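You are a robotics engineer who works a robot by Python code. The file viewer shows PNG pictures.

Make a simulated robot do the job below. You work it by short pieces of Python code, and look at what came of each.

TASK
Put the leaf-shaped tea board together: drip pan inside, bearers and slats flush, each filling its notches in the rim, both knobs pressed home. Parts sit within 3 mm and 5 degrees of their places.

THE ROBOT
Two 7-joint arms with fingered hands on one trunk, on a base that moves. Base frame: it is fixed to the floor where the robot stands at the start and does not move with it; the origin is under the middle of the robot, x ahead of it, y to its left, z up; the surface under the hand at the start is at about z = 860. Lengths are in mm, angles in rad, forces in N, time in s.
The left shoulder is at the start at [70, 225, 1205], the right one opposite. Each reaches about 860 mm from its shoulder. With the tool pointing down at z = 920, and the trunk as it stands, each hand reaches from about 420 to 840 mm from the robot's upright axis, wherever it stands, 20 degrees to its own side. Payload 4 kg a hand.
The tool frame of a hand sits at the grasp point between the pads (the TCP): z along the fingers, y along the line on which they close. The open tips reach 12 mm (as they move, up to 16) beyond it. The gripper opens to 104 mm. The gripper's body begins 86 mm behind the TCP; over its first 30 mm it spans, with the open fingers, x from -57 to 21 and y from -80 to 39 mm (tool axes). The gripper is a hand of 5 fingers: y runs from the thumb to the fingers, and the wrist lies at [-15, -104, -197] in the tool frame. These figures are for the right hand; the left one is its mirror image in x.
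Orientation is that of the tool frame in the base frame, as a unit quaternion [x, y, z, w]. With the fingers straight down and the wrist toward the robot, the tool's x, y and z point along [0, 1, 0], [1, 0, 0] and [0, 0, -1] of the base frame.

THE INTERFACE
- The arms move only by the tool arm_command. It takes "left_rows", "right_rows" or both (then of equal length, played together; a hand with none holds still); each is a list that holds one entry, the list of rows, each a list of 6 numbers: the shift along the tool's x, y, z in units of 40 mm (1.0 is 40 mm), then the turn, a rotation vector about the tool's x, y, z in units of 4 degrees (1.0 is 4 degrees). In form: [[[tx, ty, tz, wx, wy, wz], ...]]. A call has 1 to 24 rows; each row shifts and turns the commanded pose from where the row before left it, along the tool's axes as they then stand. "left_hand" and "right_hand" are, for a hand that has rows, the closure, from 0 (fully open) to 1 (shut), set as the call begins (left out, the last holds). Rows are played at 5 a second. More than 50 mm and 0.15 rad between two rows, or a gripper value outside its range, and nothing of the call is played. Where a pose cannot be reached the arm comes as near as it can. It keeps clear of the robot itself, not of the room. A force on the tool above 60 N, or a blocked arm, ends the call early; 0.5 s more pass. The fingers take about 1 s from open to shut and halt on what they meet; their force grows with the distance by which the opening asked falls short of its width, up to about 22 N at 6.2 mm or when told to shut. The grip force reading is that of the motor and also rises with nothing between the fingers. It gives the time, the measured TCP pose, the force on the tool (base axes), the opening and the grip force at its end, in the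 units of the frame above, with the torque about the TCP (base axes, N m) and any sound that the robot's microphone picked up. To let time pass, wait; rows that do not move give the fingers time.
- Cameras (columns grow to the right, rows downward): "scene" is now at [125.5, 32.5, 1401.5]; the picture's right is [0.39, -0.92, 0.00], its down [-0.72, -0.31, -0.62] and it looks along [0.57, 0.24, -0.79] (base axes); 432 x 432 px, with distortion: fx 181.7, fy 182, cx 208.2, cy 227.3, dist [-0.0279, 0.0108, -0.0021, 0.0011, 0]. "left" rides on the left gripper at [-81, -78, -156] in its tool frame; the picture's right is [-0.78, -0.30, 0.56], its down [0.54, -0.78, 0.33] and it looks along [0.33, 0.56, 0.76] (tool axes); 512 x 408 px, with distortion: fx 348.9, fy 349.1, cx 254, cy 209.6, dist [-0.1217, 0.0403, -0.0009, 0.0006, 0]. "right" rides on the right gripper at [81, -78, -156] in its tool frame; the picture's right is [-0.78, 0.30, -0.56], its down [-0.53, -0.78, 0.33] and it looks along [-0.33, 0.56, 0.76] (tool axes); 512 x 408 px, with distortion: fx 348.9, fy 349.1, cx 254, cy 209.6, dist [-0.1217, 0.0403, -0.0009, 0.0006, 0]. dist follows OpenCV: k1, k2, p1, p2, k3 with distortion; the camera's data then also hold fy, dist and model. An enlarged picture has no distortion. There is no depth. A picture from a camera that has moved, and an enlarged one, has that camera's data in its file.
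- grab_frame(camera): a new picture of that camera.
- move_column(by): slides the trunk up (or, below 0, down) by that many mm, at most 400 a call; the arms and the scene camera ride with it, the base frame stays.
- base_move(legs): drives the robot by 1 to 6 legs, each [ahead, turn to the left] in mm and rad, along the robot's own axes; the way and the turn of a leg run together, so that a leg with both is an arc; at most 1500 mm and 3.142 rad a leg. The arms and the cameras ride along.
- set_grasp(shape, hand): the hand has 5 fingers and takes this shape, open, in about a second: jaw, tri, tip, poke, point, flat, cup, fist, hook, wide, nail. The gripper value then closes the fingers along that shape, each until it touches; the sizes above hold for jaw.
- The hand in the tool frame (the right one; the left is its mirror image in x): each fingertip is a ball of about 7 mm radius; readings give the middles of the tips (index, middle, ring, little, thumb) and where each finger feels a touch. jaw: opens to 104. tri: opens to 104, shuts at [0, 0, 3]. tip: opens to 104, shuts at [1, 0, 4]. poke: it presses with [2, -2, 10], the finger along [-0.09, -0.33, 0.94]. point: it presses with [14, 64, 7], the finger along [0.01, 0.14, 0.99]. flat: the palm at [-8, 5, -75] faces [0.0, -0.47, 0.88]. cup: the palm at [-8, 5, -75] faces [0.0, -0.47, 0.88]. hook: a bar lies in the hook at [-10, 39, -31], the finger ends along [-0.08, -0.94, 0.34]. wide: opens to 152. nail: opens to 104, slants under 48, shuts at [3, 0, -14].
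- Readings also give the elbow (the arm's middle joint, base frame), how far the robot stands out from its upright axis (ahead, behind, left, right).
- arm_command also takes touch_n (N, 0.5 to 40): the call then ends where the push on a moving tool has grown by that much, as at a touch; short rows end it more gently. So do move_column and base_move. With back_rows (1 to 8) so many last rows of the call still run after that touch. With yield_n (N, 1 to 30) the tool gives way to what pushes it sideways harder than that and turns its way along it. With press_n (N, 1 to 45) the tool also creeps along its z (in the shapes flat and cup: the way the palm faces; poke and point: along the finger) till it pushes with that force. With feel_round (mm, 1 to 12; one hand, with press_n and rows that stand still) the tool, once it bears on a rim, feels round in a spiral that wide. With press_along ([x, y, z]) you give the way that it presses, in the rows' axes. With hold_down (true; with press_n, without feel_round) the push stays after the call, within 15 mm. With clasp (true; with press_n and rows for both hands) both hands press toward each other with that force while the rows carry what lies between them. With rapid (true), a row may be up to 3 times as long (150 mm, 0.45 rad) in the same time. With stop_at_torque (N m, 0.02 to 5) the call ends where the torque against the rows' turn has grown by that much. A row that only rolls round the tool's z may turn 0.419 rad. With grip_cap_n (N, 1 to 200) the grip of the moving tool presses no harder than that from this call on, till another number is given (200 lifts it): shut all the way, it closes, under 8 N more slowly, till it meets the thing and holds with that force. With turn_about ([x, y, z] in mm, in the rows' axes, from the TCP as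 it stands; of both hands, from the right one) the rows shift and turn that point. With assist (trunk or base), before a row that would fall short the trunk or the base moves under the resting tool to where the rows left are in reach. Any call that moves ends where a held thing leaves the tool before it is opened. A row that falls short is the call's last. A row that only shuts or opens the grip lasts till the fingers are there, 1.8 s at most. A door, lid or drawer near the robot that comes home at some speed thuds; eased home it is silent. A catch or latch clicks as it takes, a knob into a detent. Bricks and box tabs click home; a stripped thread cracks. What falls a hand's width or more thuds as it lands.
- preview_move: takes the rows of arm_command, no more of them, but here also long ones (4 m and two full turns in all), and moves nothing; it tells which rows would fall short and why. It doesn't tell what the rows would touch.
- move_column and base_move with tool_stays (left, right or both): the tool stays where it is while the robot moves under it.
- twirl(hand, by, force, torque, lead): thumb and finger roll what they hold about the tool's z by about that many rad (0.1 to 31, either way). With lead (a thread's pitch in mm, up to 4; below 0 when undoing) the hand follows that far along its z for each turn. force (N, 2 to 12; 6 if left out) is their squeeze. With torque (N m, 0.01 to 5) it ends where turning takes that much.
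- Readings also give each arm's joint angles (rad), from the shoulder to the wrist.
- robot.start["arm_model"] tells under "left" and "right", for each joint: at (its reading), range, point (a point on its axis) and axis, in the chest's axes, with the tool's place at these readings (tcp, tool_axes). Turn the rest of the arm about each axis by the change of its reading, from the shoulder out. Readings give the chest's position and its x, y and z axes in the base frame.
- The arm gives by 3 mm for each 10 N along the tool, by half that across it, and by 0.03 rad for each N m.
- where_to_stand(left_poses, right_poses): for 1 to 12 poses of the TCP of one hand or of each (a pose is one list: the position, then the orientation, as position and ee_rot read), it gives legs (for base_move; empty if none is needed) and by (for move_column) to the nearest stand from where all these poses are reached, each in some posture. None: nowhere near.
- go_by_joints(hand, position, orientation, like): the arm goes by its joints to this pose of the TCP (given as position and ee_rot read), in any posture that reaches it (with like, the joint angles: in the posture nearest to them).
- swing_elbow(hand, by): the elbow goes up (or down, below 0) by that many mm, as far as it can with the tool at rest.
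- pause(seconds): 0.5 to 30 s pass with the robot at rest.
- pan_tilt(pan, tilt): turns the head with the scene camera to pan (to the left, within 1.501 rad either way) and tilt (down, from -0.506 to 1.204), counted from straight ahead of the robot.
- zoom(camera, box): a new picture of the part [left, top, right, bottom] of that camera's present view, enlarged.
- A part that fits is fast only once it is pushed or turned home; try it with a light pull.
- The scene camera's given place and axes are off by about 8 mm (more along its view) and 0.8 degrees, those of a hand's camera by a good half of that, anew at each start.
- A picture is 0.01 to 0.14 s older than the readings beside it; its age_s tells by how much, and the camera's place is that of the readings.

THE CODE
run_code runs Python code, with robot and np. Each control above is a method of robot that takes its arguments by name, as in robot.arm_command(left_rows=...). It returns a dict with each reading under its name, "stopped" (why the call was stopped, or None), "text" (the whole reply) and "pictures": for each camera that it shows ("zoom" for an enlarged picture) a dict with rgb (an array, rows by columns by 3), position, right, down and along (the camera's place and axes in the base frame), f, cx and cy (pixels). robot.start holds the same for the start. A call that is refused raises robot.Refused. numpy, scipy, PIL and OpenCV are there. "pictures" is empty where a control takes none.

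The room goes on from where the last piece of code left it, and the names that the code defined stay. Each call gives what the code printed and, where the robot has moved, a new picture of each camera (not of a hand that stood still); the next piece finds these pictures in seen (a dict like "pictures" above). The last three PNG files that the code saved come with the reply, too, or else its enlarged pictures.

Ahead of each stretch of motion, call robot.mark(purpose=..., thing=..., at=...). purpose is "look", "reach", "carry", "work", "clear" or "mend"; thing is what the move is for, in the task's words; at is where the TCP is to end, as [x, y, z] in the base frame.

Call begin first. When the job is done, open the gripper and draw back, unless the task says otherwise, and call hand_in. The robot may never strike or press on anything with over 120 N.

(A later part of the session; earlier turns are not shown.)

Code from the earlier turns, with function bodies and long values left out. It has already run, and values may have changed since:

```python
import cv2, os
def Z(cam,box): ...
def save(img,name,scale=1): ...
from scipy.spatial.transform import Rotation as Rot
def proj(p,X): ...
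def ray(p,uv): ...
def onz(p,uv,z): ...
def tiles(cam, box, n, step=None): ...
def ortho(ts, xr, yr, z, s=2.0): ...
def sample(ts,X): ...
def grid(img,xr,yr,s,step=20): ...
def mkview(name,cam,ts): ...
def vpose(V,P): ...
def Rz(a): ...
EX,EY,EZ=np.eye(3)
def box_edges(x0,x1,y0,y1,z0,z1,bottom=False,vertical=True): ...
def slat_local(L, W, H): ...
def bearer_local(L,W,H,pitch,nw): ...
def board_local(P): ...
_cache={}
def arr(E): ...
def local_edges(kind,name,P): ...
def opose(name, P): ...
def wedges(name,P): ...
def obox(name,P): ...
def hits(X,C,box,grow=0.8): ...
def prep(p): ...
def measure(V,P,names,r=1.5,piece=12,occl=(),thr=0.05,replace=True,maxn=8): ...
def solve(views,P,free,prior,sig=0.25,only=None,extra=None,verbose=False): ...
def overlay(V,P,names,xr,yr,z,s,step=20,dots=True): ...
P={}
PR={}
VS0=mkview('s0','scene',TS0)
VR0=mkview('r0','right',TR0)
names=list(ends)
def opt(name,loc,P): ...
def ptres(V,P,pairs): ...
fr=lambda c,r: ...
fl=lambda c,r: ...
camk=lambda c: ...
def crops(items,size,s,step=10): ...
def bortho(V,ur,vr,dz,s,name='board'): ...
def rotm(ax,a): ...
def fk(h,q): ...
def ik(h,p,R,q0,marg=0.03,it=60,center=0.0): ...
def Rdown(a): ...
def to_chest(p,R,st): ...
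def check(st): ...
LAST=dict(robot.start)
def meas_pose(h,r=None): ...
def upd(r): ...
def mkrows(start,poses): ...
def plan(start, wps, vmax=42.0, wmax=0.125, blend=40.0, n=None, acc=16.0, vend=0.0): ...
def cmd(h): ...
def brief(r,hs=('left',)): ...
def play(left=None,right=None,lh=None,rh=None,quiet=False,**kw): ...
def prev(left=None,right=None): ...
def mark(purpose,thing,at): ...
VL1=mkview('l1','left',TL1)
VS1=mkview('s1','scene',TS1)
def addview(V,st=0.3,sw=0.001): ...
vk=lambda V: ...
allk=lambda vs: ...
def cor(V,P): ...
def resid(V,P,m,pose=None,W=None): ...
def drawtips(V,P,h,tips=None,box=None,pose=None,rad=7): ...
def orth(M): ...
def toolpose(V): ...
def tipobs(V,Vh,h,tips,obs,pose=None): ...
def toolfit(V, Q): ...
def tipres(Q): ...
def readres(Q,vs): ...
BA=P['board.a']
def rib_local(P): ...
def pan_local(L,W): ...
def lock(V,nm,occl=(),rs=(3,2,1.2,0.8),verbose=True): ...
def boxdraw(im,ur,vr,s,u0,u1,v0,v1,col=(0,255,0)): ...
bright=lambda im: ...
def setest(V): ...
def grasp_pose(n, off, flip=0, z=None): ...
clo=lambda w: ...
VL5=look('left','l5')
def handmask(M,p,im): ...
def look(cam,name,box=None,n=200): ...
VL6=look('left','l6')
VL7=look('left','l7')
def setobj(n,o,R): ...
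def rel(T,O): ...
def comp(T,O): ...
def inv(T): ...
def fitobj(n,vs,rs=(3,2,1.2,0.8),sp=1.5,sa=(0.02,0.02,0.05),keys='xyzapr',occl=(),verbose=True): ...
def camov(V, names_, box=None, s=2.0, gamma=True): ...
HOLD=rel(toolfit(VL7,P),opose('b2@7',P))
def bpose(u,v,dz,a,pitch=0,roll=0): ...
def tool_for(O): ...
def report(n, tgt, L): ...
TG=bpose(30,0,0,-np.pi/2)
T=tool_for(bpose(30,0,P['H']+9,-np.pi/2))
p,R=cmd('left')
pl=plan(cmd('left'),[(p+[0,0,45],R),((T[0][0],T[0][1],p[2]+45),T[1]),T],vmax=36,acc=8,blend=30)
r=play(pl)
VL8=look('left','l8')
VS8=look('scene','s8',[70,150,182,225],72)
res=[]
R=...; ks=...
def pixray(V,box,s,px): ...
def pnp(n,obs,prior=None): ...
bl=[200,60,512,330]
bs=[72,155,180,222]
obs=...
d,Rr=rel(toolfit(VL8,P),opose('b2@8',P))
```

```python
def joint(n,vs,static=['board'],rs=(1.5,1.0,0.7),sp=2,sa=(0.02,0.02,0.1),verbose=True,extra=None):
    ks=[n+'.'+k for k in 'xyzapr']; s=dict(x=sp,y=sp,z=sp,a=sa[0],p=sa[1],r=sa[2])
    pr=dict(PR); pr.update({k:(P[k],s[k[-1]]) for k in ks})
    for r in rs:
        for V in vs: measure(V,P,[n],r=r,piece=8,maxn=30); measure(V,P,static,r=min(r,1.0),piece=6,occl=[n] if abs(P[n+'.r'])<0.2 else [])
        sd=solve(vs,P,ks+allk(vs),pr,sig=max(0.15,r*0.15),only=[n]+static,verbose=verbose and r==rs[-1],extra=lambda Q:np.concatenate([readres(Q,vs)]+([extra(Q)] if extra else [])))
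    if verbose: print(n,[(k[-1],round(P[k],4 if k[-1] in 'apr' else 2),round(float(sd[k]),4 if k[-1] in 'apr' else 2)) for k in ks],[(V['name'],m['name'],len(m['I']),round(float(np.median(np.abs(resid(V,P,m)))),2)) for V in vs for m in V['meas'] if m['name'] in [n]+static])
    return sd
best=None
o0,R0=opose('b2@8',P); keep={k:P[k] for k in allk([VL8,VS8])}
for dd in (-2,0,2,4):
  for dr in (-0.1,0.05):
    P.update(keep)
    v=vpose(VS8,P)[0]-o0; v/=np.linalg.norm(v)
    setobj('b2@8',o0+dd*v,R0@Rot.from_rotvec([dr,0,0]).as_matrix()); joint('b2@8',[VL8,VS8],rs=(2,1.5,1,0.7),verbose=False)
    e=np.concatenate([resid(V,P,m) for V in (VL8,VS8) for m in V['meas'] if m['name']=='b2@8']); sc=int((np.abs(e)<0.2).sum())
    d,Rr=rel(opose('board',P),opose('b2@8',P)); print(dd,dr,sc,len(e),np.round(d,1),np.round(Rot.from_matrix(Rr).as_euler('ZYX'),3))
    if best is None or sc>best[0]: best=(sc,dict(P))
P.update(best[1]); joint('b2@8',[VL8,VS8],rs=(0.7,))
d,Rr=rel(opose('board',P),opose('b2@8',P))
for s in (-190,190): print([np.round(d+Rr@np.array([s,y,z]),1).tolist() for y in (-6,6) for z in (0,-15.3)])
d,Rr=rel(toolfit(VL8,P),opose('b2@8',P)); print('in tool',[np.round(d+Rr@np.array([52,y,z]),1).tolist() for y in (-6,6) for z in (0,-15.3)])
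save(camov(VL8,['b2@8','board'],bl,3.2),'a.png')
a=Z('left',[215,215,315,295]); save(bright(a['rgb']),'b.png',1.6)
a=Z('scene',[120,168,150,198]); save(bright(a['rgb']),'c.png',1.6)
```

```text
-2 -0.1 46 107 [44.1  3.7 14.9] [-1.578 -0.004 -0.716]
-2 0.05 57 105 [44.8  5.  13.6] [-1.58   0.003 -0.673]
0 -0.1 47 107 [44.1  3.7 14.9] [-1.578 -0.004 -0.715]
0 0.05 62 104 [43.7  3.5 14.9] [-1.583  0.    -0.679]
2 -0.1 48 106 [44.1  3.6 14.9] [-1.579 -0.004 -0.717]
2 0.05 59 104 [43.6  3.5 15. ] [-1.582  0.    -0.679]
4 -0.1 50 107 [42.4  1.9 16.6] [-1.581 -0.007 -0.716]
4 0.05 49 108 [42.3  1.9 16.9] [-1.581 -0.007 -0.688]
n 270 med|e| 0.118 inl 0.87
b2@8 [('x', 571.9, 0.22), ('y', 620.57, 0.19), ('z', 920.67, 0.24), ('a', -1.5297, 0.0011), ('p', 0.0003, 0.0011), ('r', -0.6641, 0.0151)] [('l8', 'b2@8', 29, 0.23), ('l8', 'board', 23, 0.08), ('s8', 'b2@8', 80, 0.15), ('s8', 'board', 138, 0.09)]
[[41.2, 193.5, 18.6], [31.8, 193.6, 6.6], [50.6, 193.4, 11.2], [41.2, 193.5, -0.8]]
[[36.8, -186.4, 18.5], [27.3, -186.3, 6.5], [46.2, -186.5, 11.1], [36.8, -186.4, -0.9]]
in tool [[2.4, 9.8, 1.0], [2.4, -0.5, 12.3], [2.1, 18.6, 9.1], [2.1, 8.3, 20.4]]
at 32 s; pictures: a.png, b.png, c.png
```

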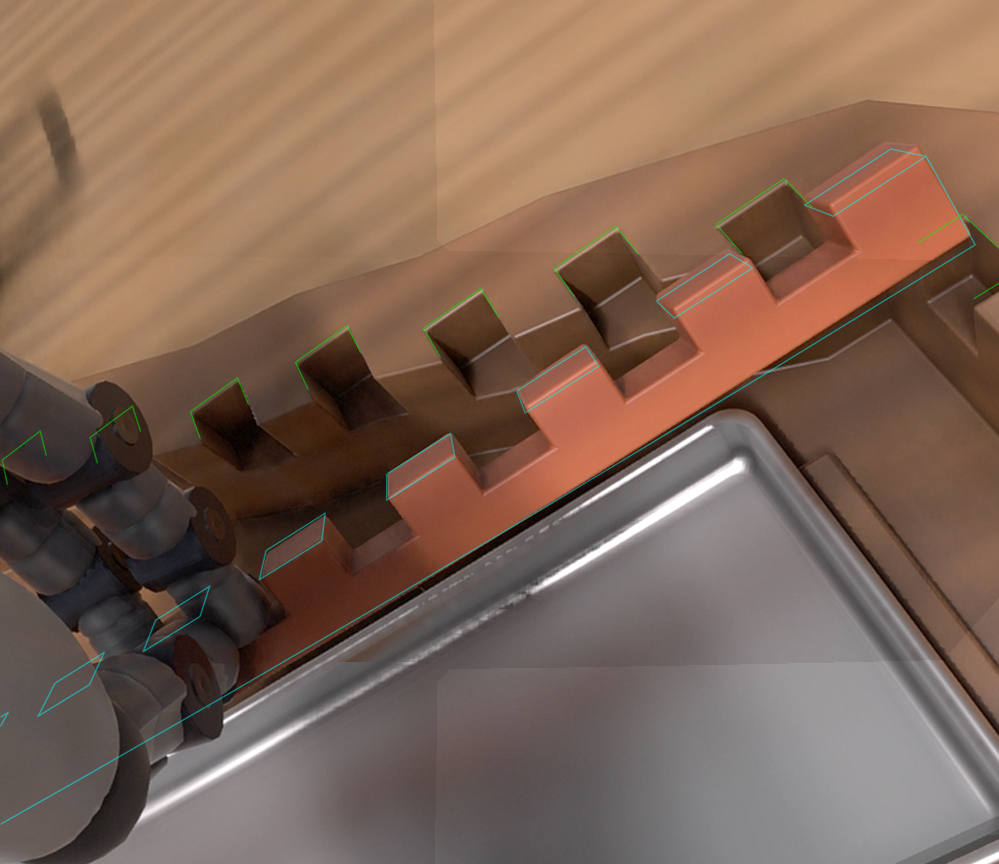

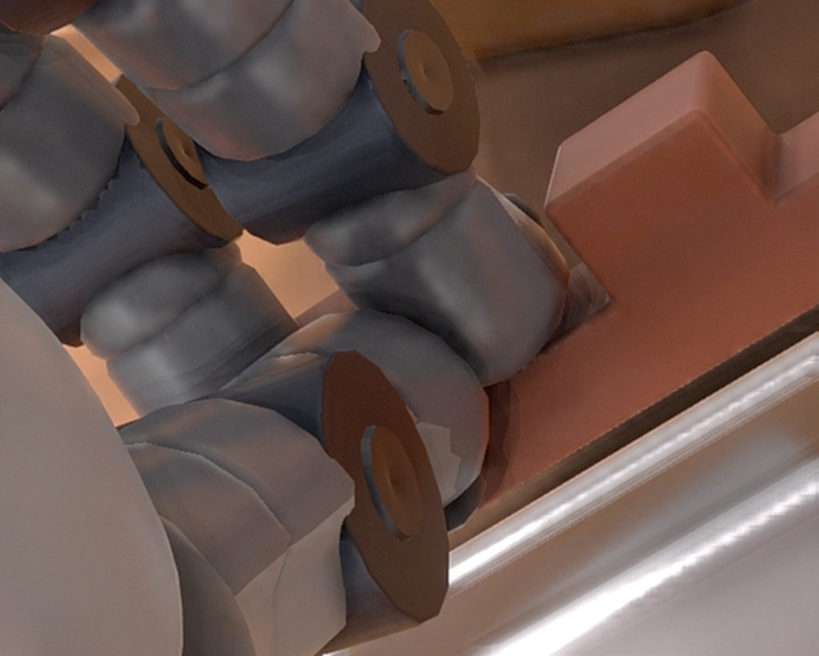

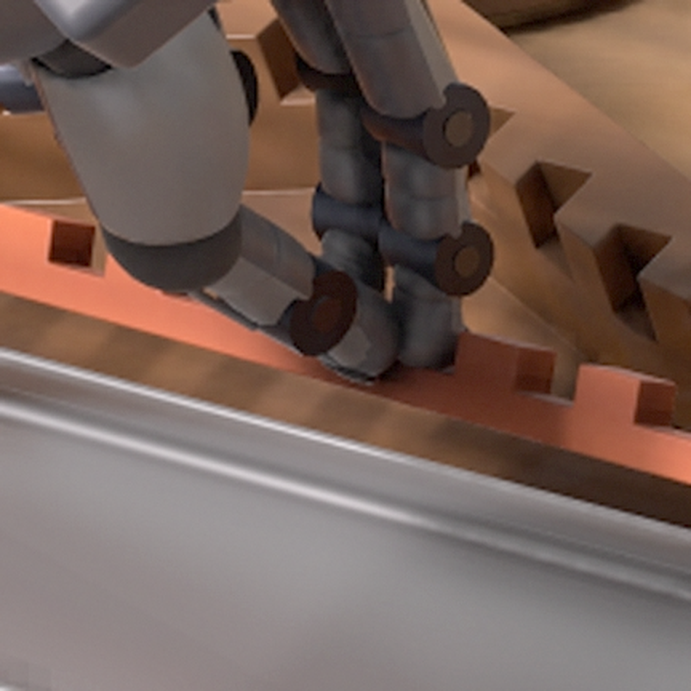

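```python
lib6=r'''
def bearer_local2(L,W,H,pitch,nw,nd):
    E=bearer_local(L,W,H,pitch,nw)
    for k in range(14):
        c=(k-6.5)*pitch
        for y,n in ((-W/2,-EY),(W/2,EY)):
            E.append(([c-nw/2,y,-nd],[c+nw/2,y,-nd],n,n))
            for x in (c-nw/2,c+nw/2): E.append(([x,y,-nd],[x,y,0],n,n))
    return E
def slat_local2(L,W,H,nw,nd):
    E=slat_local(L,W,H)
    for c in (-30,30):
        for y,n in ((-W/2,-EY),(W/2,EY)):
            E.append(([c-nw/2,y,-nd],[c+nw/2,y,-nd],n,n))
            for x in (c-nw/2,c+nw/2): E.append(([x,y,-H],[x,y,-nd],n,n))
    return E
def board_local2(P):
    E=board_local(P)+rib_local(P); p=P['pitch'];h=P['nw']/2
    return E
def local_edges(kind,name,P):
    if kind=='slat': key=(kind,P[name+'.L'],P['W'],P['H'],P['snw'],P['snd']); f=lambda:slat_local2(*key[1:])
    elif kind=='bearer': key=(kind,P['BL'],P['W'],P['BH'],P['pitch'],P['bnw'],P['bnd']); f=lambda:bearer_local2(*key[1:])
    elif kind=='board': key=(kind,)+tuple(P[k] for k in ('pitch','nw','cl','lsc','bnl','bsp','hr','hy')); f=lambda:board_local(P)
    if key not in _cache:
        if len(_cache)>3000: _cache.clear()
        _cache[key]=arr(f())
    return _cache[key]
'''
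exec(lib6); _cache.clear()
P.update(snw=13.,snd=8.,bnw=13.,bnd=7.7)
vs=[VS0,VR0,VL1,VL5,VL6,VS1]
for r_ in (1.2,0.7):
    for V in vs: measure(V,P,names,r=r_)
    sd=solve(vs,P,['snw','snd','bnw','bnd','W','H','BH','BL'],PR,verbose=True,only=names)
print({k:round(P[k],2) for k in sd})
P.update(keep); setobj('b2@8',o0,R0)
for vv in ([VL8],[VS8],[VL8,VS8]):
    setobj('b2@8',o0,R0)
    fitobj('b2@8',vv,rs=(2,1.5,1,0.7,0.7),sp=4,sa=(0.03,0.03,0.15))
    d,Rr=rel(opose('board',P),opose('b2@8',P))
    for s in (-190,190): print([np.round(d+Rr@np.array([s,y,z]),1).tolist() for y in (-6,6) for z in (0,-15.3)])
    if len(vv)==1 and vv[0] is VL8: save(camov(VL8,['b2@8','board'],bl,3.2),'a.png'); save(camov(VS8,['b2@8','board'],bs,10),'b.png')
```

```text
n 2777 med|e| 0.082 inl 0.95
n 2752 med|e| 0.081 inl 0.97
{'snw': 13.0, 'snd': 7.09, 'bnw': 13.19, 'bnd': 8.36, 'W': 11.84, 'H': 15.32, 'BH': 15.33, 'BL': 379.93}
n 59 med|e| 0.106 inl 0.93
n 59 med|e| 0.106 inl 0.93
b2@8 [('x', 569.75, 0.22), ('y', 620.16, 0.11), ('z', 921.16, 0.34), ('a', -1.5077, 0.0021), ('p', 0.0017, 0.0032), ('r', -0.7056, 0.0119)]
[[35.0, 193.1, 19.6], [25.1, 193.1, 8.0], [44.1, 193.2, 11.8], [34.2, 193.2, 0.2]]
[[38.9, -186.8, 18.9], [29.0, -186.9, 7.3], [48.1, -186.7, 11.2], [38.2, -186.8, -0.5]]
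n 119 med|e| 0.187 inl 0.84
n 121 med|e| 0.185 inl 0.81
b2@8 [('x', 572.2, 1.34), ('y', 620.22, 1.69), ('z', 920.13, 1.42), ('a', -1.5311, 0.0026), ('p', -0.0008, 0.0027), ('r', -0.9468, 0.0176)]
[[43.0, 193.2, 19.1], [30.5, 193.3, 10.1], [50.0, 193.1, 9.3], [37.6, 193.2, 0.4]]
[[38.0, -186.8, 19.4], [25.6, -186.6, 10.4], [45.0, -186.9, 9.6], [32.6, -186.7, 0.7]]
n 163 med|e| 0.240 inl 0.72
n 163 med|e| 0.241 inl 0.72
b2@8 [('x', 571.7, 0.12), ('y', 620.08, 0.12), ('z', 921.22, 0.16), ('a', -1.5271, 0.0006), ('p', -0.0056, 0.0007), ('r', -0.709, 0.0146)]
[[40.6, 193.1, 18.3], [30.7, 193.1, 6.7], [49.8, 192.9, 10.5], [39.8, 193.0, -1.1]]
[[37.2, -186.9, 20.4], [27.2, -186.9, 8.8], [46.3, -187.0, 12.6], [36.3, -187.0, 1.0]]
at 32 s; pictures: a.png, b.png
```

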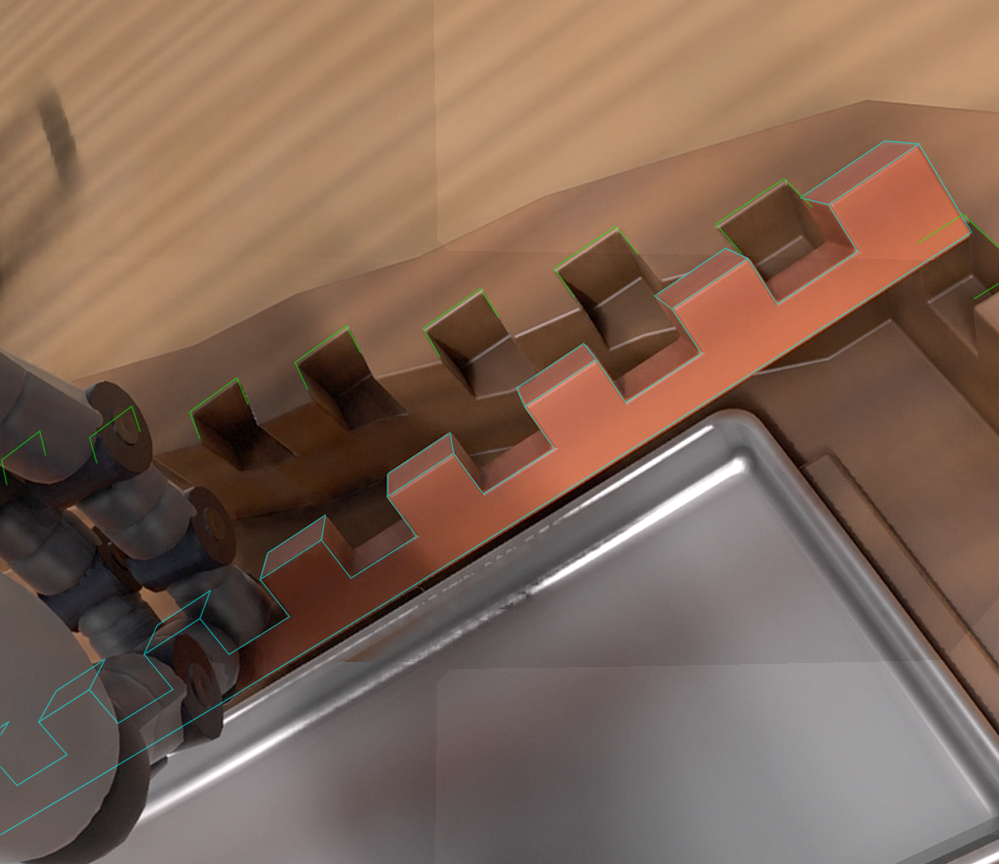

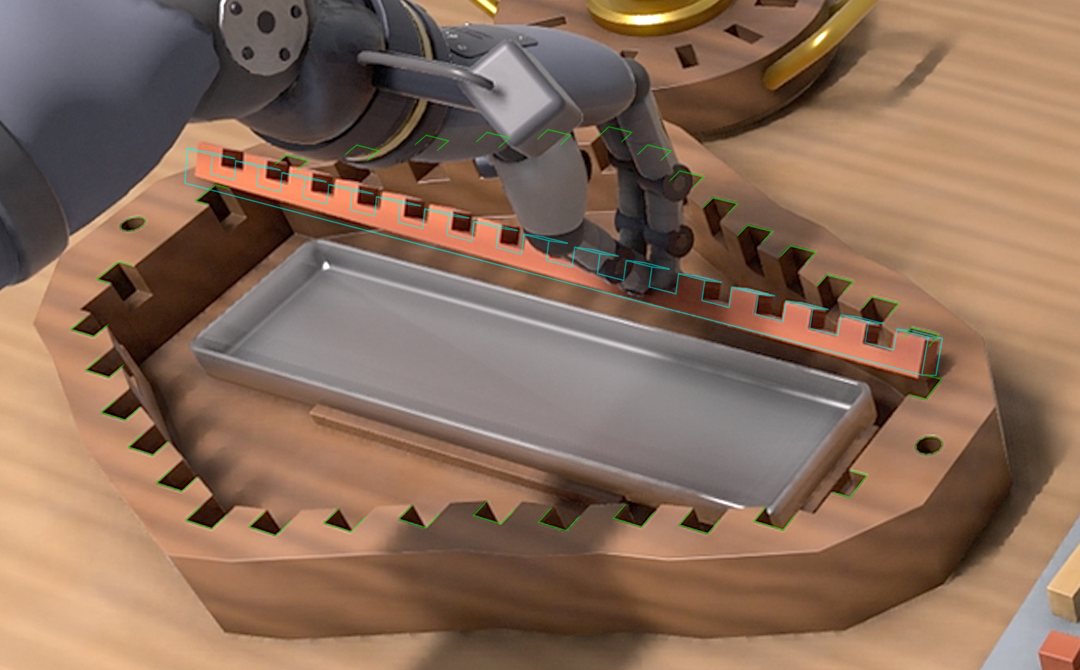

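```python
VL9=look('left','l9'); VS9=look('scene','s9',[70,150,182,225],72)
lock(VL9,['board']);lock(VS9,['board'])
for A,B in ((VL8,VL9),(VS8,VS9)):
    print([round(float(np.abs(cv2.GaussianBlur(a['rgb'],(0,0),1.5).astype(float)-cv2.GaussianBlur(b['rgb'],(0,0),1.5)).max()),1) for a,b in zip(A['ts'],B['ts'])],A['pos'],B['pos'],[t['age_s'] for t in B['ts']][:3])
for vv in ([VL9],[VS9]):
    setobj('b2@9',o0,R0)
    fitobj('b2@9',vv,rs=(2,1.5,1,0.7,0.7),sp=4,sa=(0.03,0.03,0.15))
    d,Rr=rel(opose('board',P),opose('b2@9',P))
    for s in (-190,190): print([np.round(d+Rr@np.array([s,y,z]),1).tolist() for y in (-6,6) for z in (0,-15.3)])
    if vv[0] is VL9: save(camov(VL9,['b2@9','board'],[60,20,512,408],2.2),'a.png')
save(camov(VS9,['b2@9','board'],bs,10),'b.png')
```

```text
n 17 med|e| 0.101 inl 0.94
l9 [ 2.000e-04 -2.000e-04 -1.200e-03 -9.134e-01 -3.911e-01 -5.811e-01] [ 1.   0.1  0.5  0.5 -0.4 -0. ]
n 115 med|e| 0.102 inl 0.97
s9 [-0.000e+00  3.000e-04 -1.000e-04 -1.949e-01  1.430e-02 -2.034e-01] []
[4.0, 13.0, 17.0, 9.0, 17.0, 5.0, 5.0, 11.0, 13.0] [ 475.9  476.  1071.6] [ 475.9  476.  1071.6] [0.049, 0.049, 0.049]
[2.0, 2.0, 2.0, 2.0] [ 125.5   32.2 1400.8] [ 125.5   32.2 1400.8] [0.033, 0.033, 0.033]
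n 59 med|e| 0.102 inl 0.93
n 59 med|e| 0.103 inl 0.93
b2@9 [('x', 569.75, 0.22), ('y', 620.16, 0.11), ('z', 921.19, 0.34), ('a', -1.5077, 0.0021), ('p', 0.0018, 0.0032), ('r', -0.7057, 0.0119)]
[[35.0, 193.1, 19.6], [25.1, 193.0, 8.0], [44.1, 193.2, 11.9], [34.2, 193.2, 0.2]]
[[38.9, -186.8, 18.9], [29.0, -186.9, 7.3], [48.1, -186.7, 11.2], [38.2, -186.8, -0.5]]
n 120 med|e| 0.184 inl 0.84
n 121 med|e| 0.198 inl 0.81
b2@9 [('x', 572.31, 1.36), ('y', 620.37, 1.72), ('z', 920.03, 1.44), ('a', -1.531, 0.0026), ('p', -0.0006, 0.0027), ('r', -0.9499, 0.0183)]
[[43.1, 193.3, 19.0], [30.6, 193.5, 10.1], [50.1, 193.2, 9.3], [37.6, 193.4, 0.4]]
[[38.2, -186.7, 19.2], [25.7, -186.5, 10.3], [45.1, -186.8, 9.5], [32.7, -186.6, 0.6]]
at 32 s; pictures: a.png, b.png
```

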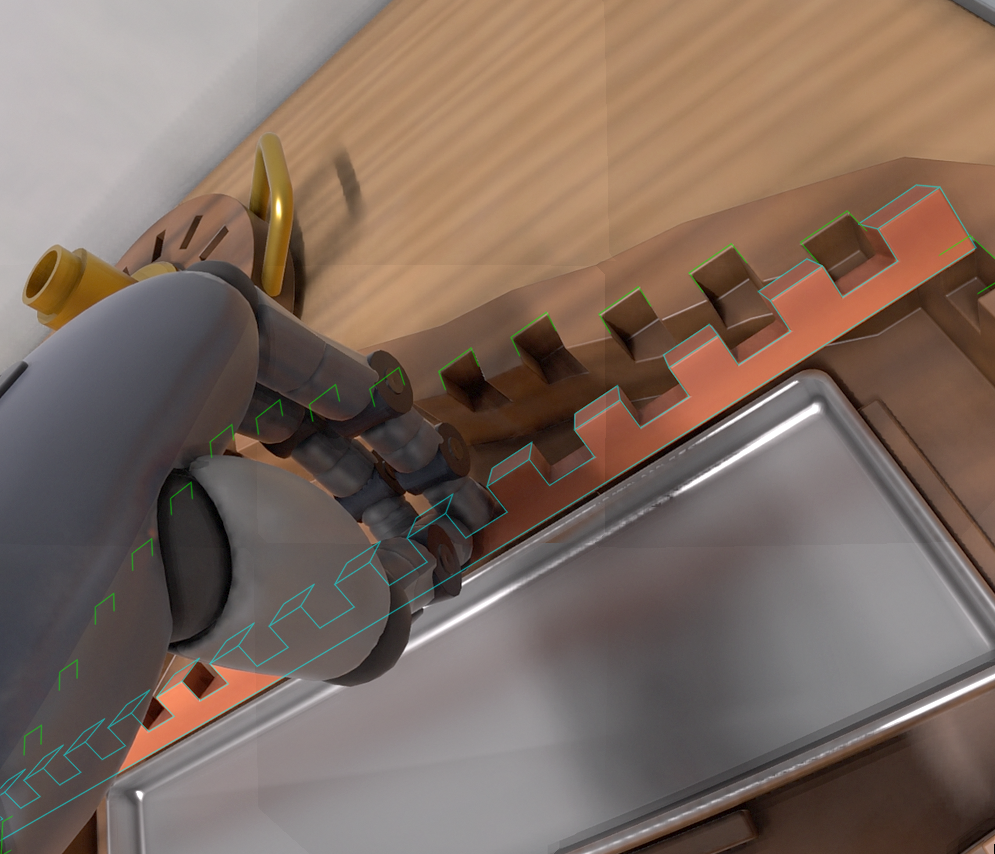

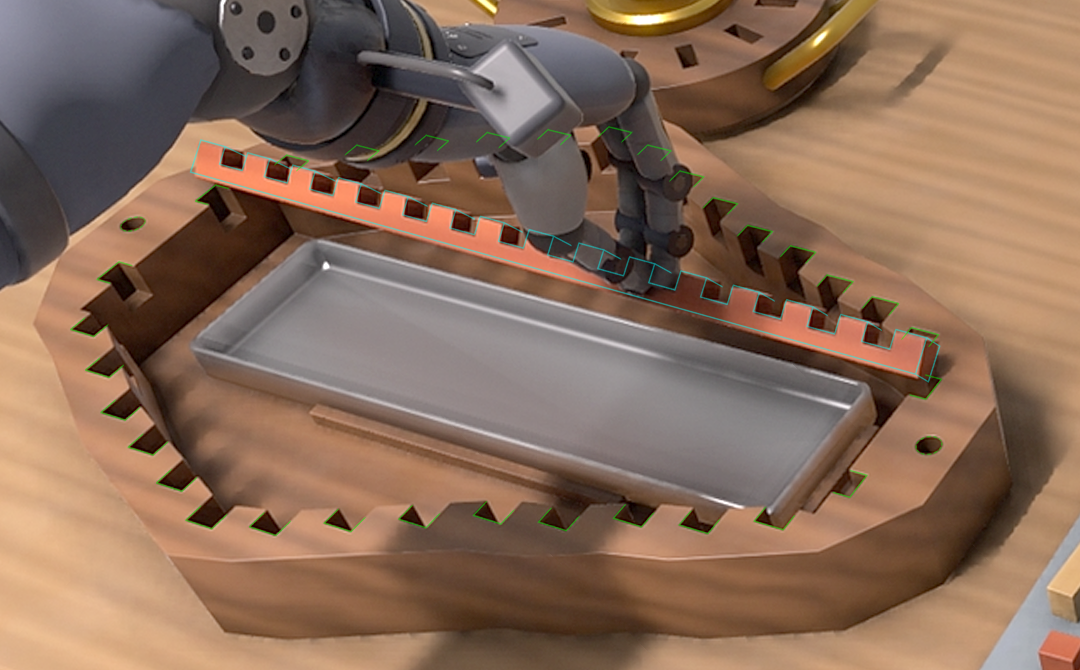

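```python
mark('mend','bearer',meas_pose('left')[0])
r=upd(robot.pause(seconds=0.5)); print(r['text'][:520])
VL10=look('left','l10'); VS10=look('scene','s10',[70,150,182,225],72)
lock(VL10,['board']);lock(VS10,['board'])
save(camov(VL10,['board'],[60,20,512,408],2.2),'a.png')
save(camov(VS10,['board'],bs,10),'b.png')
```

```text
clock: 32.7
left_position: [559.0, 565.2, 923.9]
left_ee_rot: [0.686, 0.727, 0.035, 0.017]
left_contact_force: [-0.3, -0.1, 0.2]
left_mean force: [-0.02, -0.6, -0.63]
left_ft_torque: [0.0, -0.01, 0.04]
left_grip_width: 5.5
left_gripper_force: 5.2
left_shape: tri
left_fingertips: [[-8.7, 9.1, 2.9], [10.2, 12.9, 5.4], [24.8, -5.9, -61.8], [35.8, -6.7, -66.8], [-1.3, -3.3, -1.1]]
left_touch: [[-6.5, 9.2, 4.2], [8.3, 13.0, 6.8], -, -, [-1.7, 1.4, 4.9]]
left_joint angles: [0.471, 1.292, -0.464, 1.41, 1.274, -0.834, 0.03
n 16 med|e| 0.074 inl 1.00
l10 [ 1.3000e-03  7.0000e-04 -0.0000e+00 -1.1838e+00 -4.7120e-01 -4.7520e-01] [ 0.4  0.  -0.2  0.8 -0.4  0.8]
n 108 med|e| 0.105 inl 0.95
s10 [-0.0002  0.0002 -0.0002 -0.1738 -0.1474 -0.103 ] []
at 33 s; pictures: scene, a.png, b.png
```

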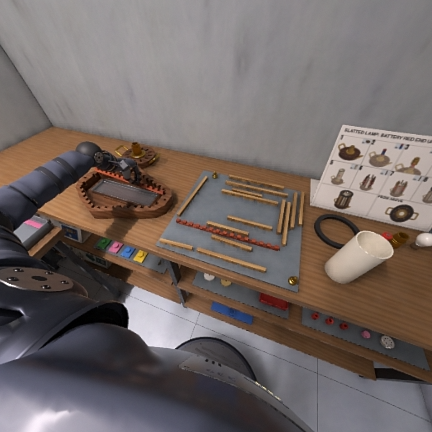

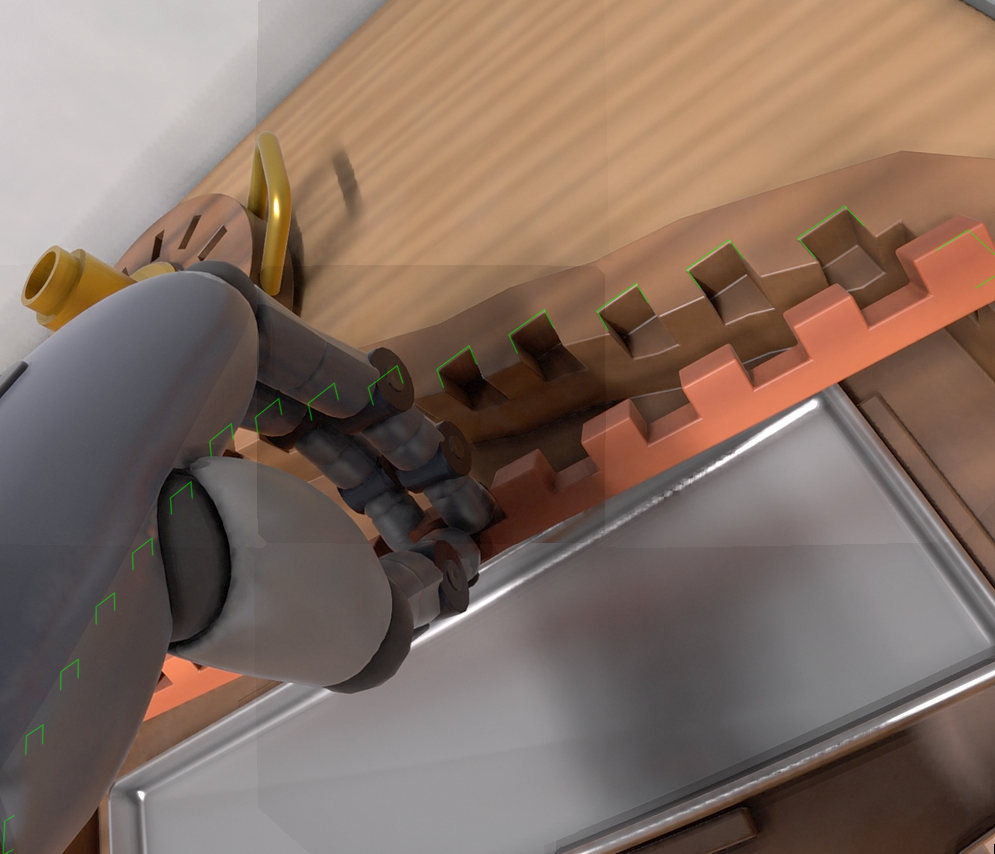

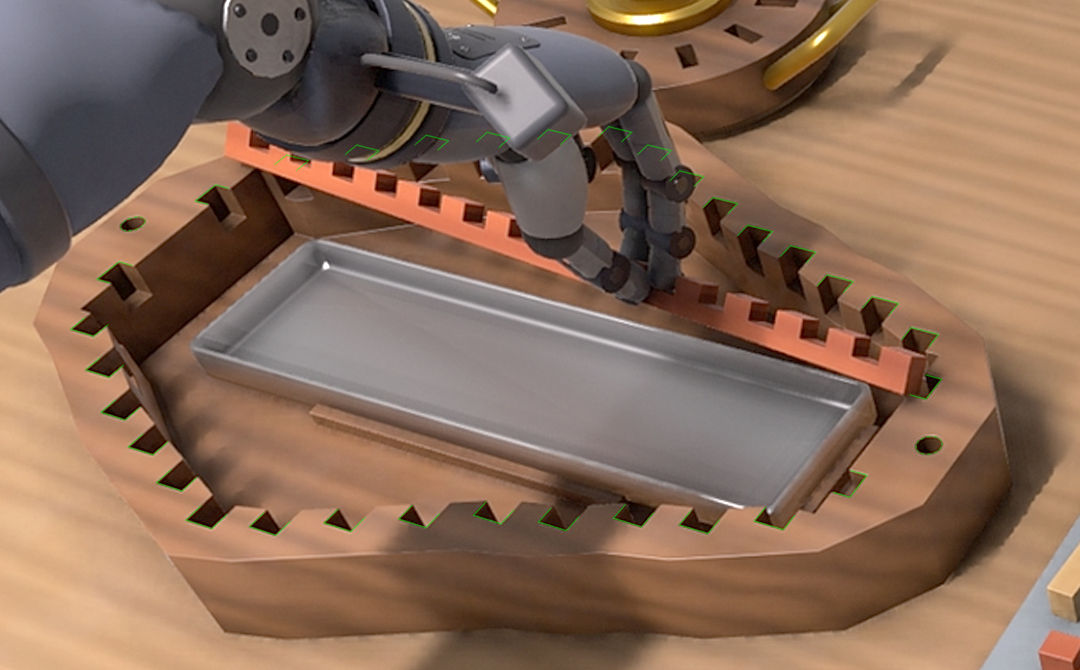

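```python
bl2=[60,20,512,408]
obs=[(l,pixray(VL10,bl2,2.2,px)) for l,px in [((190,-6,0),(982,225)),((175.5,-6,0),(914,258)),((162.5,-6,0),(851,292)),((149.5,-6,0),(793,322)),((136.5,-6,0),(733,351)),((123.5,-6,0),(682,380)),((110.5,-6,0),(632,404)),((97.5,-6,0),(583,434))]]
obs+=[(l,pixray(VS10,bs,10,px)) for l,px in [((-190,-6,0),(228,122)),((-190,-6,-15.3),(225,153)),((190,-6,0),(912,357)),((190,-6,-15.3),(904,394))]]
setobj('b2@10',o0,R0@Rot.from_rotvec([0.1,0,0]).as_matrix())
pnp('b2@10',obs)
joint('b2@10',[VL10,VS10],rs=(1.5,1,0.7))
def corners(n):
    d,Rr=rel(opose('board',P),opose(n,P)); print(np.round(Rot.from_matrix(Rr).as_euler('ZYX'),3))
    for s in (-190,190): print([np.round(d+Rr@np.array([s,y,z]),1).tolist() for y in (-6,6) for z in (0,-15.3)])
corners('b2@10')
d,Rr=rel(toolfit(VL10,P),opose('b2@10',P)); print('in tool',[np.round(d+Rr@np.array([52,y,z]),1).tolist() for y in (-6,6) for z in (0,-15.3)])
save(camov(VL10,['b2@10','board'],bl2,2.2),'a.png')
save(camov(VS10,['b2@10','board'],bs,10),'b.png')
a=Z('left',[215,215,315,295]); save(bright(a['rgb']),'c.png',1.6)
```

```text
pnp res [1.6 0.5 0.4 0.2 0.7 0.6 1.5 0.9 0.9 0.5 0.6 0.4]
n 357 med|e| 0.125 inl 0.85
b2@10 [('x', 574.87, 0.15), ('y', 619.1, 0.15), ('z', 921.28, 0.18), ('a', -1.605, 0.0007), ('p', -0.0031, 0.0008), ('r', -0.6881, 0.0091)] [('l10', 'b2@10', 57, 0.09), ('l10', 'board', 22, 0.03), ('s10', 'b2@10', 140, 0.22), ('s10', 'board', 138, 0.1)]
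[-1.658 -0.003 -0.688]
[[58.5, 191.6, 18.7], [48.8, 192.4, 6.9], [67.7, 190.7, 11.1], [58.0, 191.6, -0.7]]
[[25.5, -187.0, 19.9], [15.8, -186.2, 8.1], [34.7, -187.8, 12.3], [25.0, -187.0, 0.5]]
in tool [[1.6, 8.5, -0.6], [2.2, -2.0, 10.5], [0.5, 17.1, 7.7], [1.1, 6.6, 18.8]]
at 33 s; pictures: a.png, b.png, c.png
```

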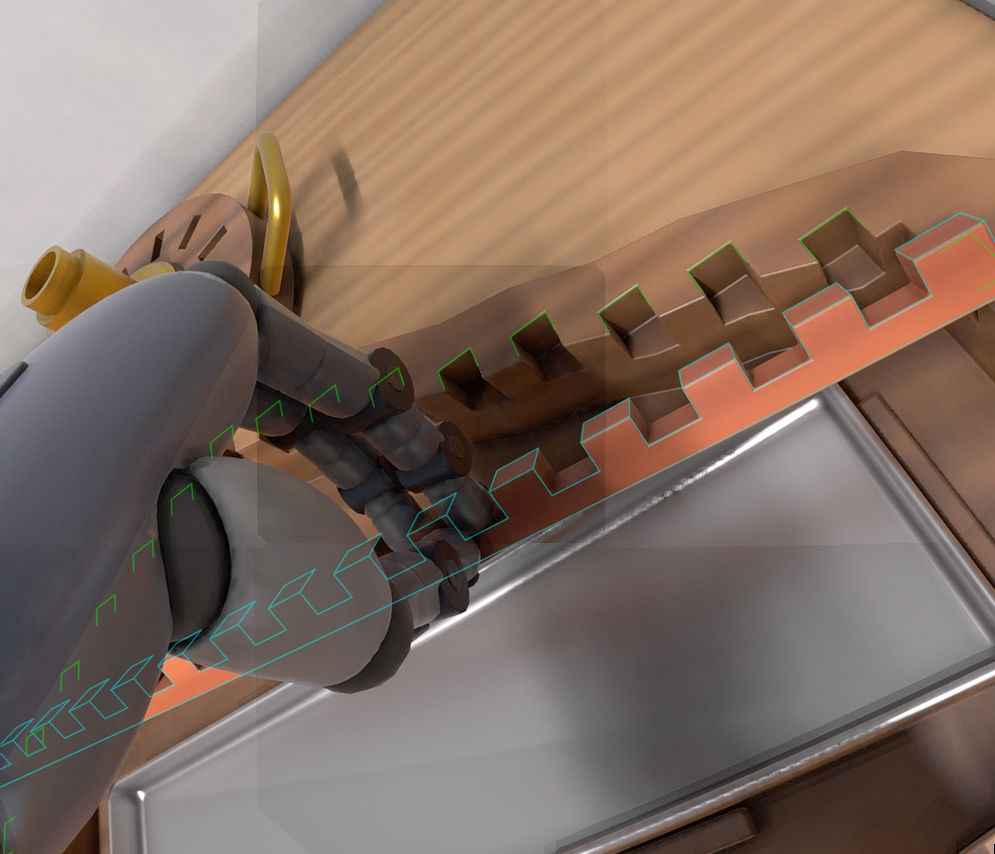

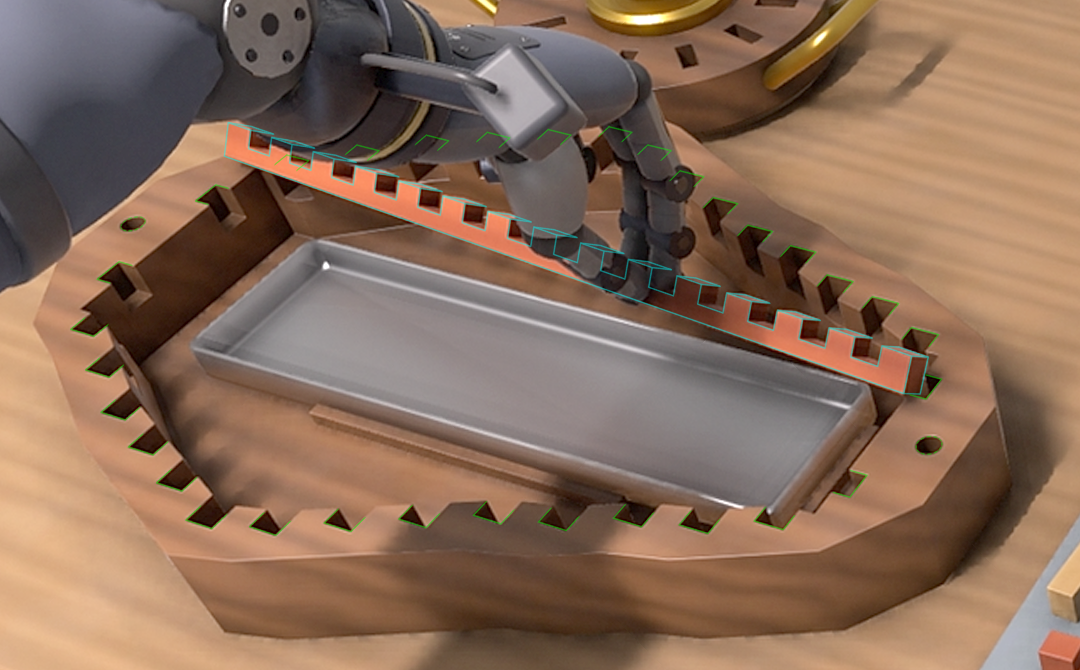

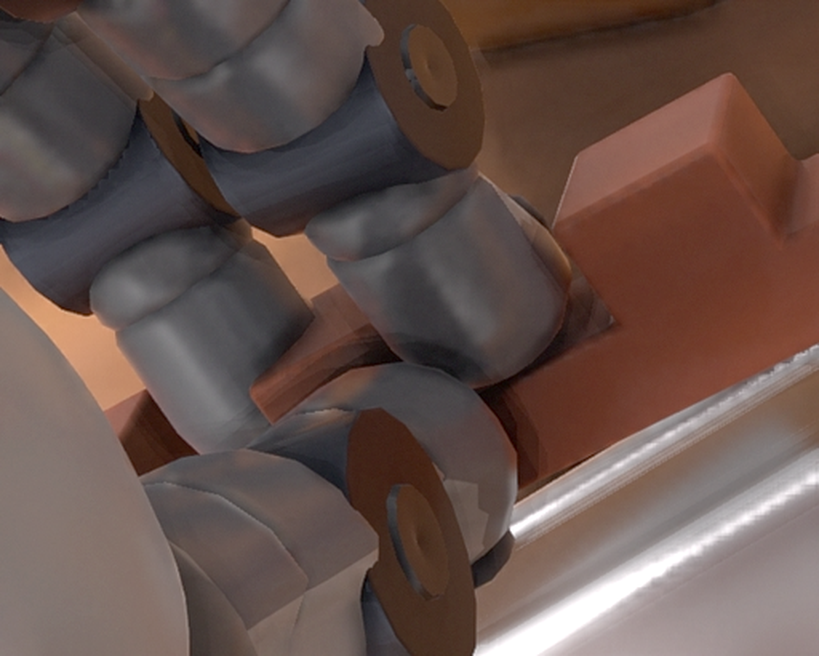

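```python
p,R=setest(VL10)
o,Rb=opose('b2@10',P); piv=opt('b2@10',(52,6,-15.3),P); ax=Rb[:,0].copy(); ax[2]=0; ax/=np.linalg.norm(ax)
def about(T,c,rv,sh=(0,0,0)):
    Q=Rot.from_rotvec(rv).as_matrix(); return c+Q@(T[0]-c)+np.array(sh),Q@T[1]
us=np.cumsum([1,2,3,3.5,3.5,3.5,3.5,3,2,1]);us=us/us[-1]
pl=[about((p,R),piv,ax*0.56*u,(0,0,1.0*min(1,u*3))) for u in us]
print(pl[-1][0]); rr=prev(pl)
mark('mend','bearer',pl[-1][0])
if 'every row' in rr['text']:
    r=play(pl); print(r['text'][:600])
    VL11=look('left','l11'); VS11=look('scene','s11',[70,150,182,225],72)
    lock(VL11,['board']);lock(VS11,['board'])
    HOLD=rel(toolfit(VL10,P),opose('b2@10',P)); setobj('b2@11',*comp(toolfit(VL11,P),HOLD))
    joint('b2@11',[VL11,VS11],rs=(3,2,1.5,1,0.7)); corners('b2@11')
    save(camov(VL11,['b2@11','board'],bl2,2.2),'a.png')
    save(camov(VS11,['b2@11','board'],bs,10),'b.png')
```

```text
[551.64669538 565.53402044 918.09187465]
every row is in reach
left fingertips at the last pose, as now bent (base frame): [[560.0, 558.0, 922.0], [564.0, 577.0, 921.0], [508.0, 590.0, 964.0], [503.0, 601.0, 968.0], [548.0, 565.0, 917.0]]
left t 35.2 pos [549.9 566.5 919. ] err [-1.7  1.   0.9] rot err [ 0.0002 -0.0008 -0.002 ] F [-0.2, -0.3, 0.1] T [-0.04, 0.0, 0.02] w 3.4 gf 5.3 stopped None
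clock: 35.2
left_position: [549.9, 566.5, 919.0]
left_ee_rot: [0.649, 0.694, 0.217, 0.224]
left_contact_force: [-0.2, -0.3, 0.1]
left_ft_torque: [-0.04, 0.0, 0.02]
left_grip_width: 3.4
left_gripper_force: 5.3
left_shape: tri
left_fingertips: [[-9.8, 8.1, 4.9], [10.2, 12.9, 5.4], [25.4, -5.8, -60.0], [37.1, -7.6, -65.2], [-1.1, -3.2, 1.0]]
left_touch: [[-6.1, 7.9, 4.1], [6.7, 12.3, 7.7], -, -, [-2.2, 0.3, 5.0]]
left_joint angles: [-0.377, 1.265, 0.101, 1.56, 0.522, -0.012, 0.791]
left_elbow: [52.1, 540.2, 1106.7]
right_position: [384.7, -301.4, 1163.8]
right_ee_rot: [0.707, 0.707, -0.001, 0.001
n 17 med|e| 0.053 inl 1.00
l11 [ 0.002   0.0013  0.     -0.9414 -0.3753  0.3968] [ 0.3 -0.5  0.3  0.3 -0.2  1.5]
n 103 med|e| 0.088 inl 0.94
s11 [ 2.000e-04  4.000e-04 -3.000e-04 -2.445e-01  2.800e-02 -7.550e-02] []
n 331 med|e| 0.099 inl 0.89
b2@11 [('x', 563.79, 0.16), ('y', 619.7, 0.14), ('z', 924.04, 0.16), ('a', -1.6244, 0.0009), ('p', 0.0098, 0.0009), ('r', -0.0869, 0.009)] [('l11', 'b2@11', 59, 0.07), ('l11', 'board', 21, 0.06), ('s11', 'b2@11', 128, 0.25), ('s11', 'board', 123, 0.08)]
[-1.677  0.01  -0.087]
[[49.8, 192.6, 20.6], [48.5, 192.9, 5.4], [61.7, 191.3, 19.6], [60.4, 191.6, 4.4]]
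[[9.5, -185.2, 16.9], [8.2, -184.9, 1.7], [21.3, -186.5, 15.9], [20.0, -186.2, 0.6]]
at 35 s; pictures: scene, left, a.png, b.png
```

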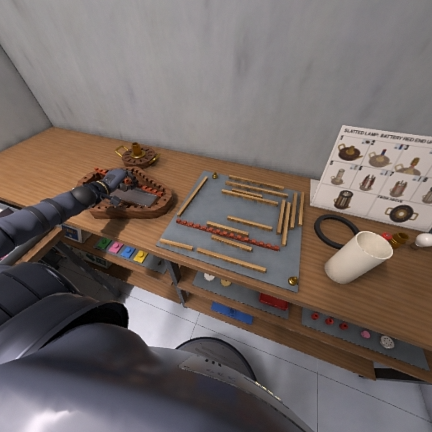

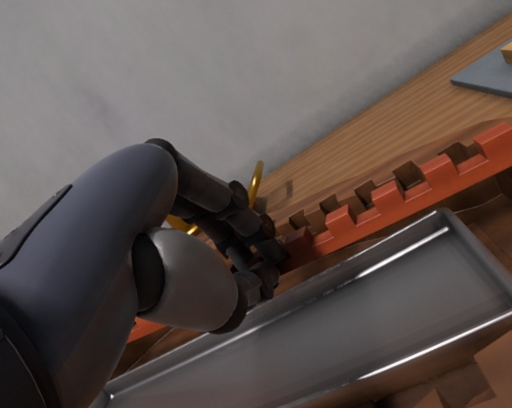

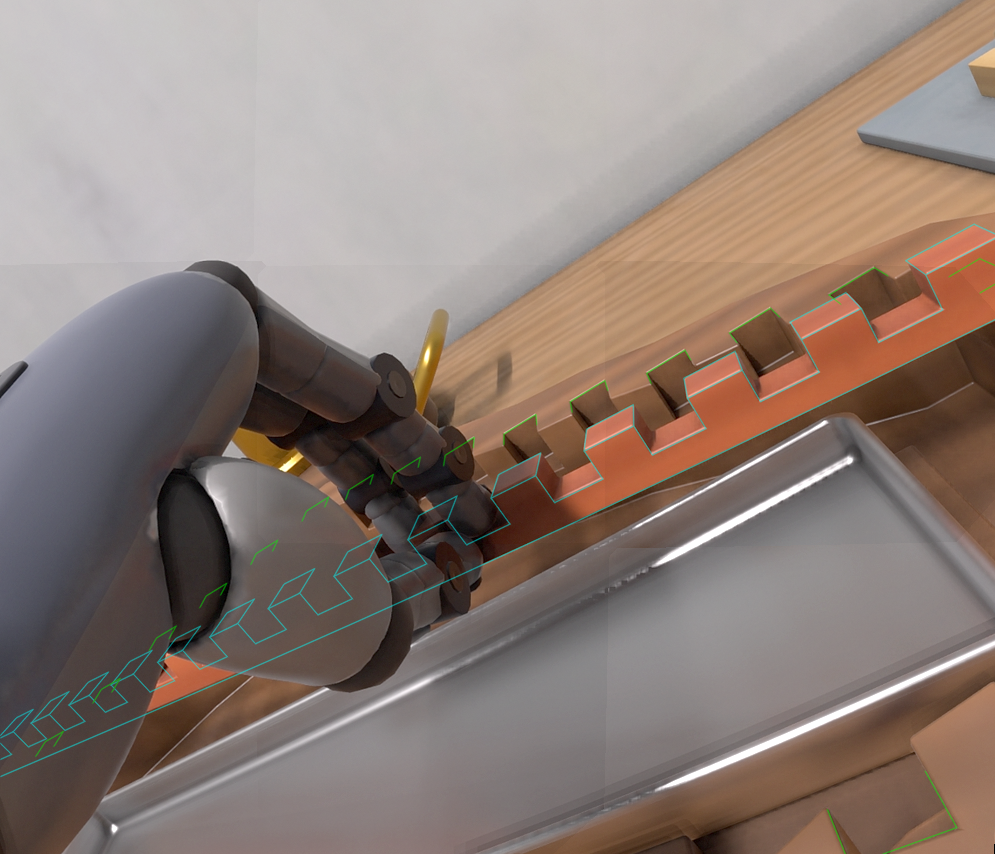

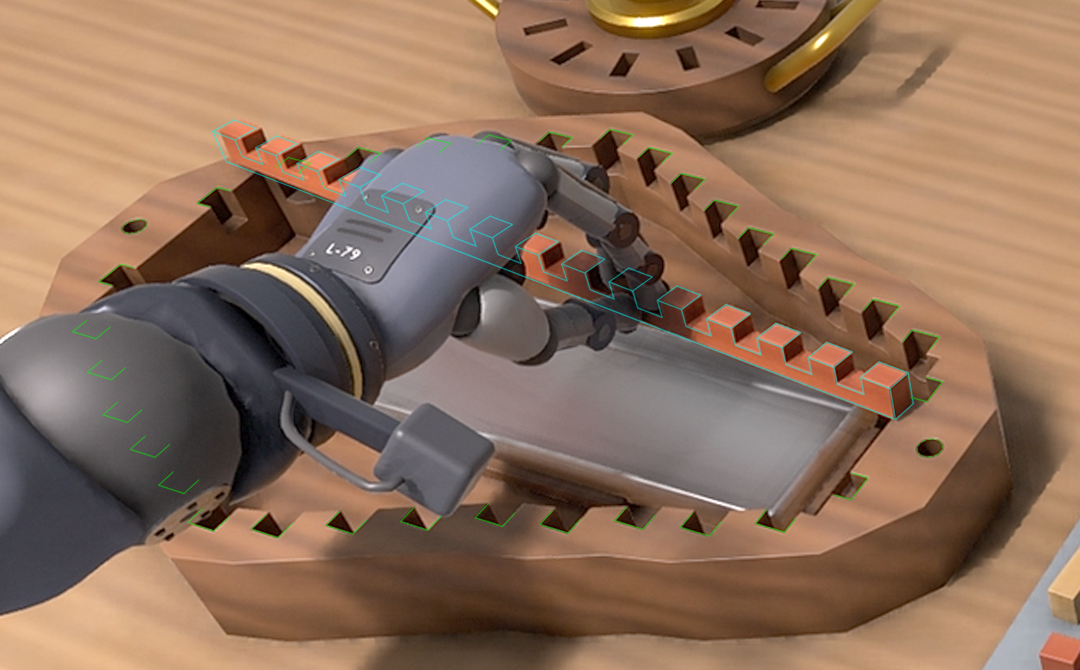

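```python
P0=dict(P)
def multi(n,vs,starts,rs=(1.5,1,0.7),static=['board']):
    base=dict(P); O=opose(n,P); best=None
    for (dy,dp,dx) in starts:
        P.update(base)
        c=toolfit(vs[0],P)[0]; Q=Rot.from_rotvec(O[1]@np.array([0,dp,dy])).as_matrix()
        setobj(n,c+Q@(O[0]-c)+O[1][:,0]*dx,Q@O[1]); joint(n,vs,static=static,rs=rs,verbose=False)
        e=np.concatenate([resid(V,P,m) for V in vs for m in V['meas'] if m['name']==n]); sc=float(np.exp(-(e/0.2)**2).sum())
        if best is None or sc>best[0]: best=(sc,dict(P),len(e))
    P.update(best[1]); print('score',round(best[0],1),best[2]); return joint(n,vs,static=static,rs=(0.7,))
multi('b2@11',[VL11,VS11],[(a,b,0) for a in (-0.008,0,0.008) for b in (-0.012,0,0.012)])
corners('b2@11')
save(camov(VS11,['b2@11','board'],bs,10),'b.png')
```

```text
score 126.6 206
n 351 med|e| 0.096 inl 0.93
b2@11 [('x', 564.97, 0.15), ('y', 619.64, 0.14), ('z', 923.42, 0.14), ('a', -1.6325, 0.0007), ('p', 0.0059, 0.0007), ('r', -0.0905, 0.0075)] [('l11', 'b2@11', 60, 0.08), ('l11', 'board', 21, 0.09), ('s11', 'b2@11', 147, 0.14), ('s11', 'board', 123, 0.08)]
[-1.685  0.006 -0.091]
[[52.5, 192.4, 19.3], [51.1, 192.6, 4.1], [64.4, 191.0, 18.2], [63.0, 191.3, 3.0]]
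[[9.1, -185.1, 17.1], [7.7, -184.9, 1.8], [21.0, -186.5, 16.0], [19.6, -186.3, 0.7]]
at 35 s; pictures: b.png
```

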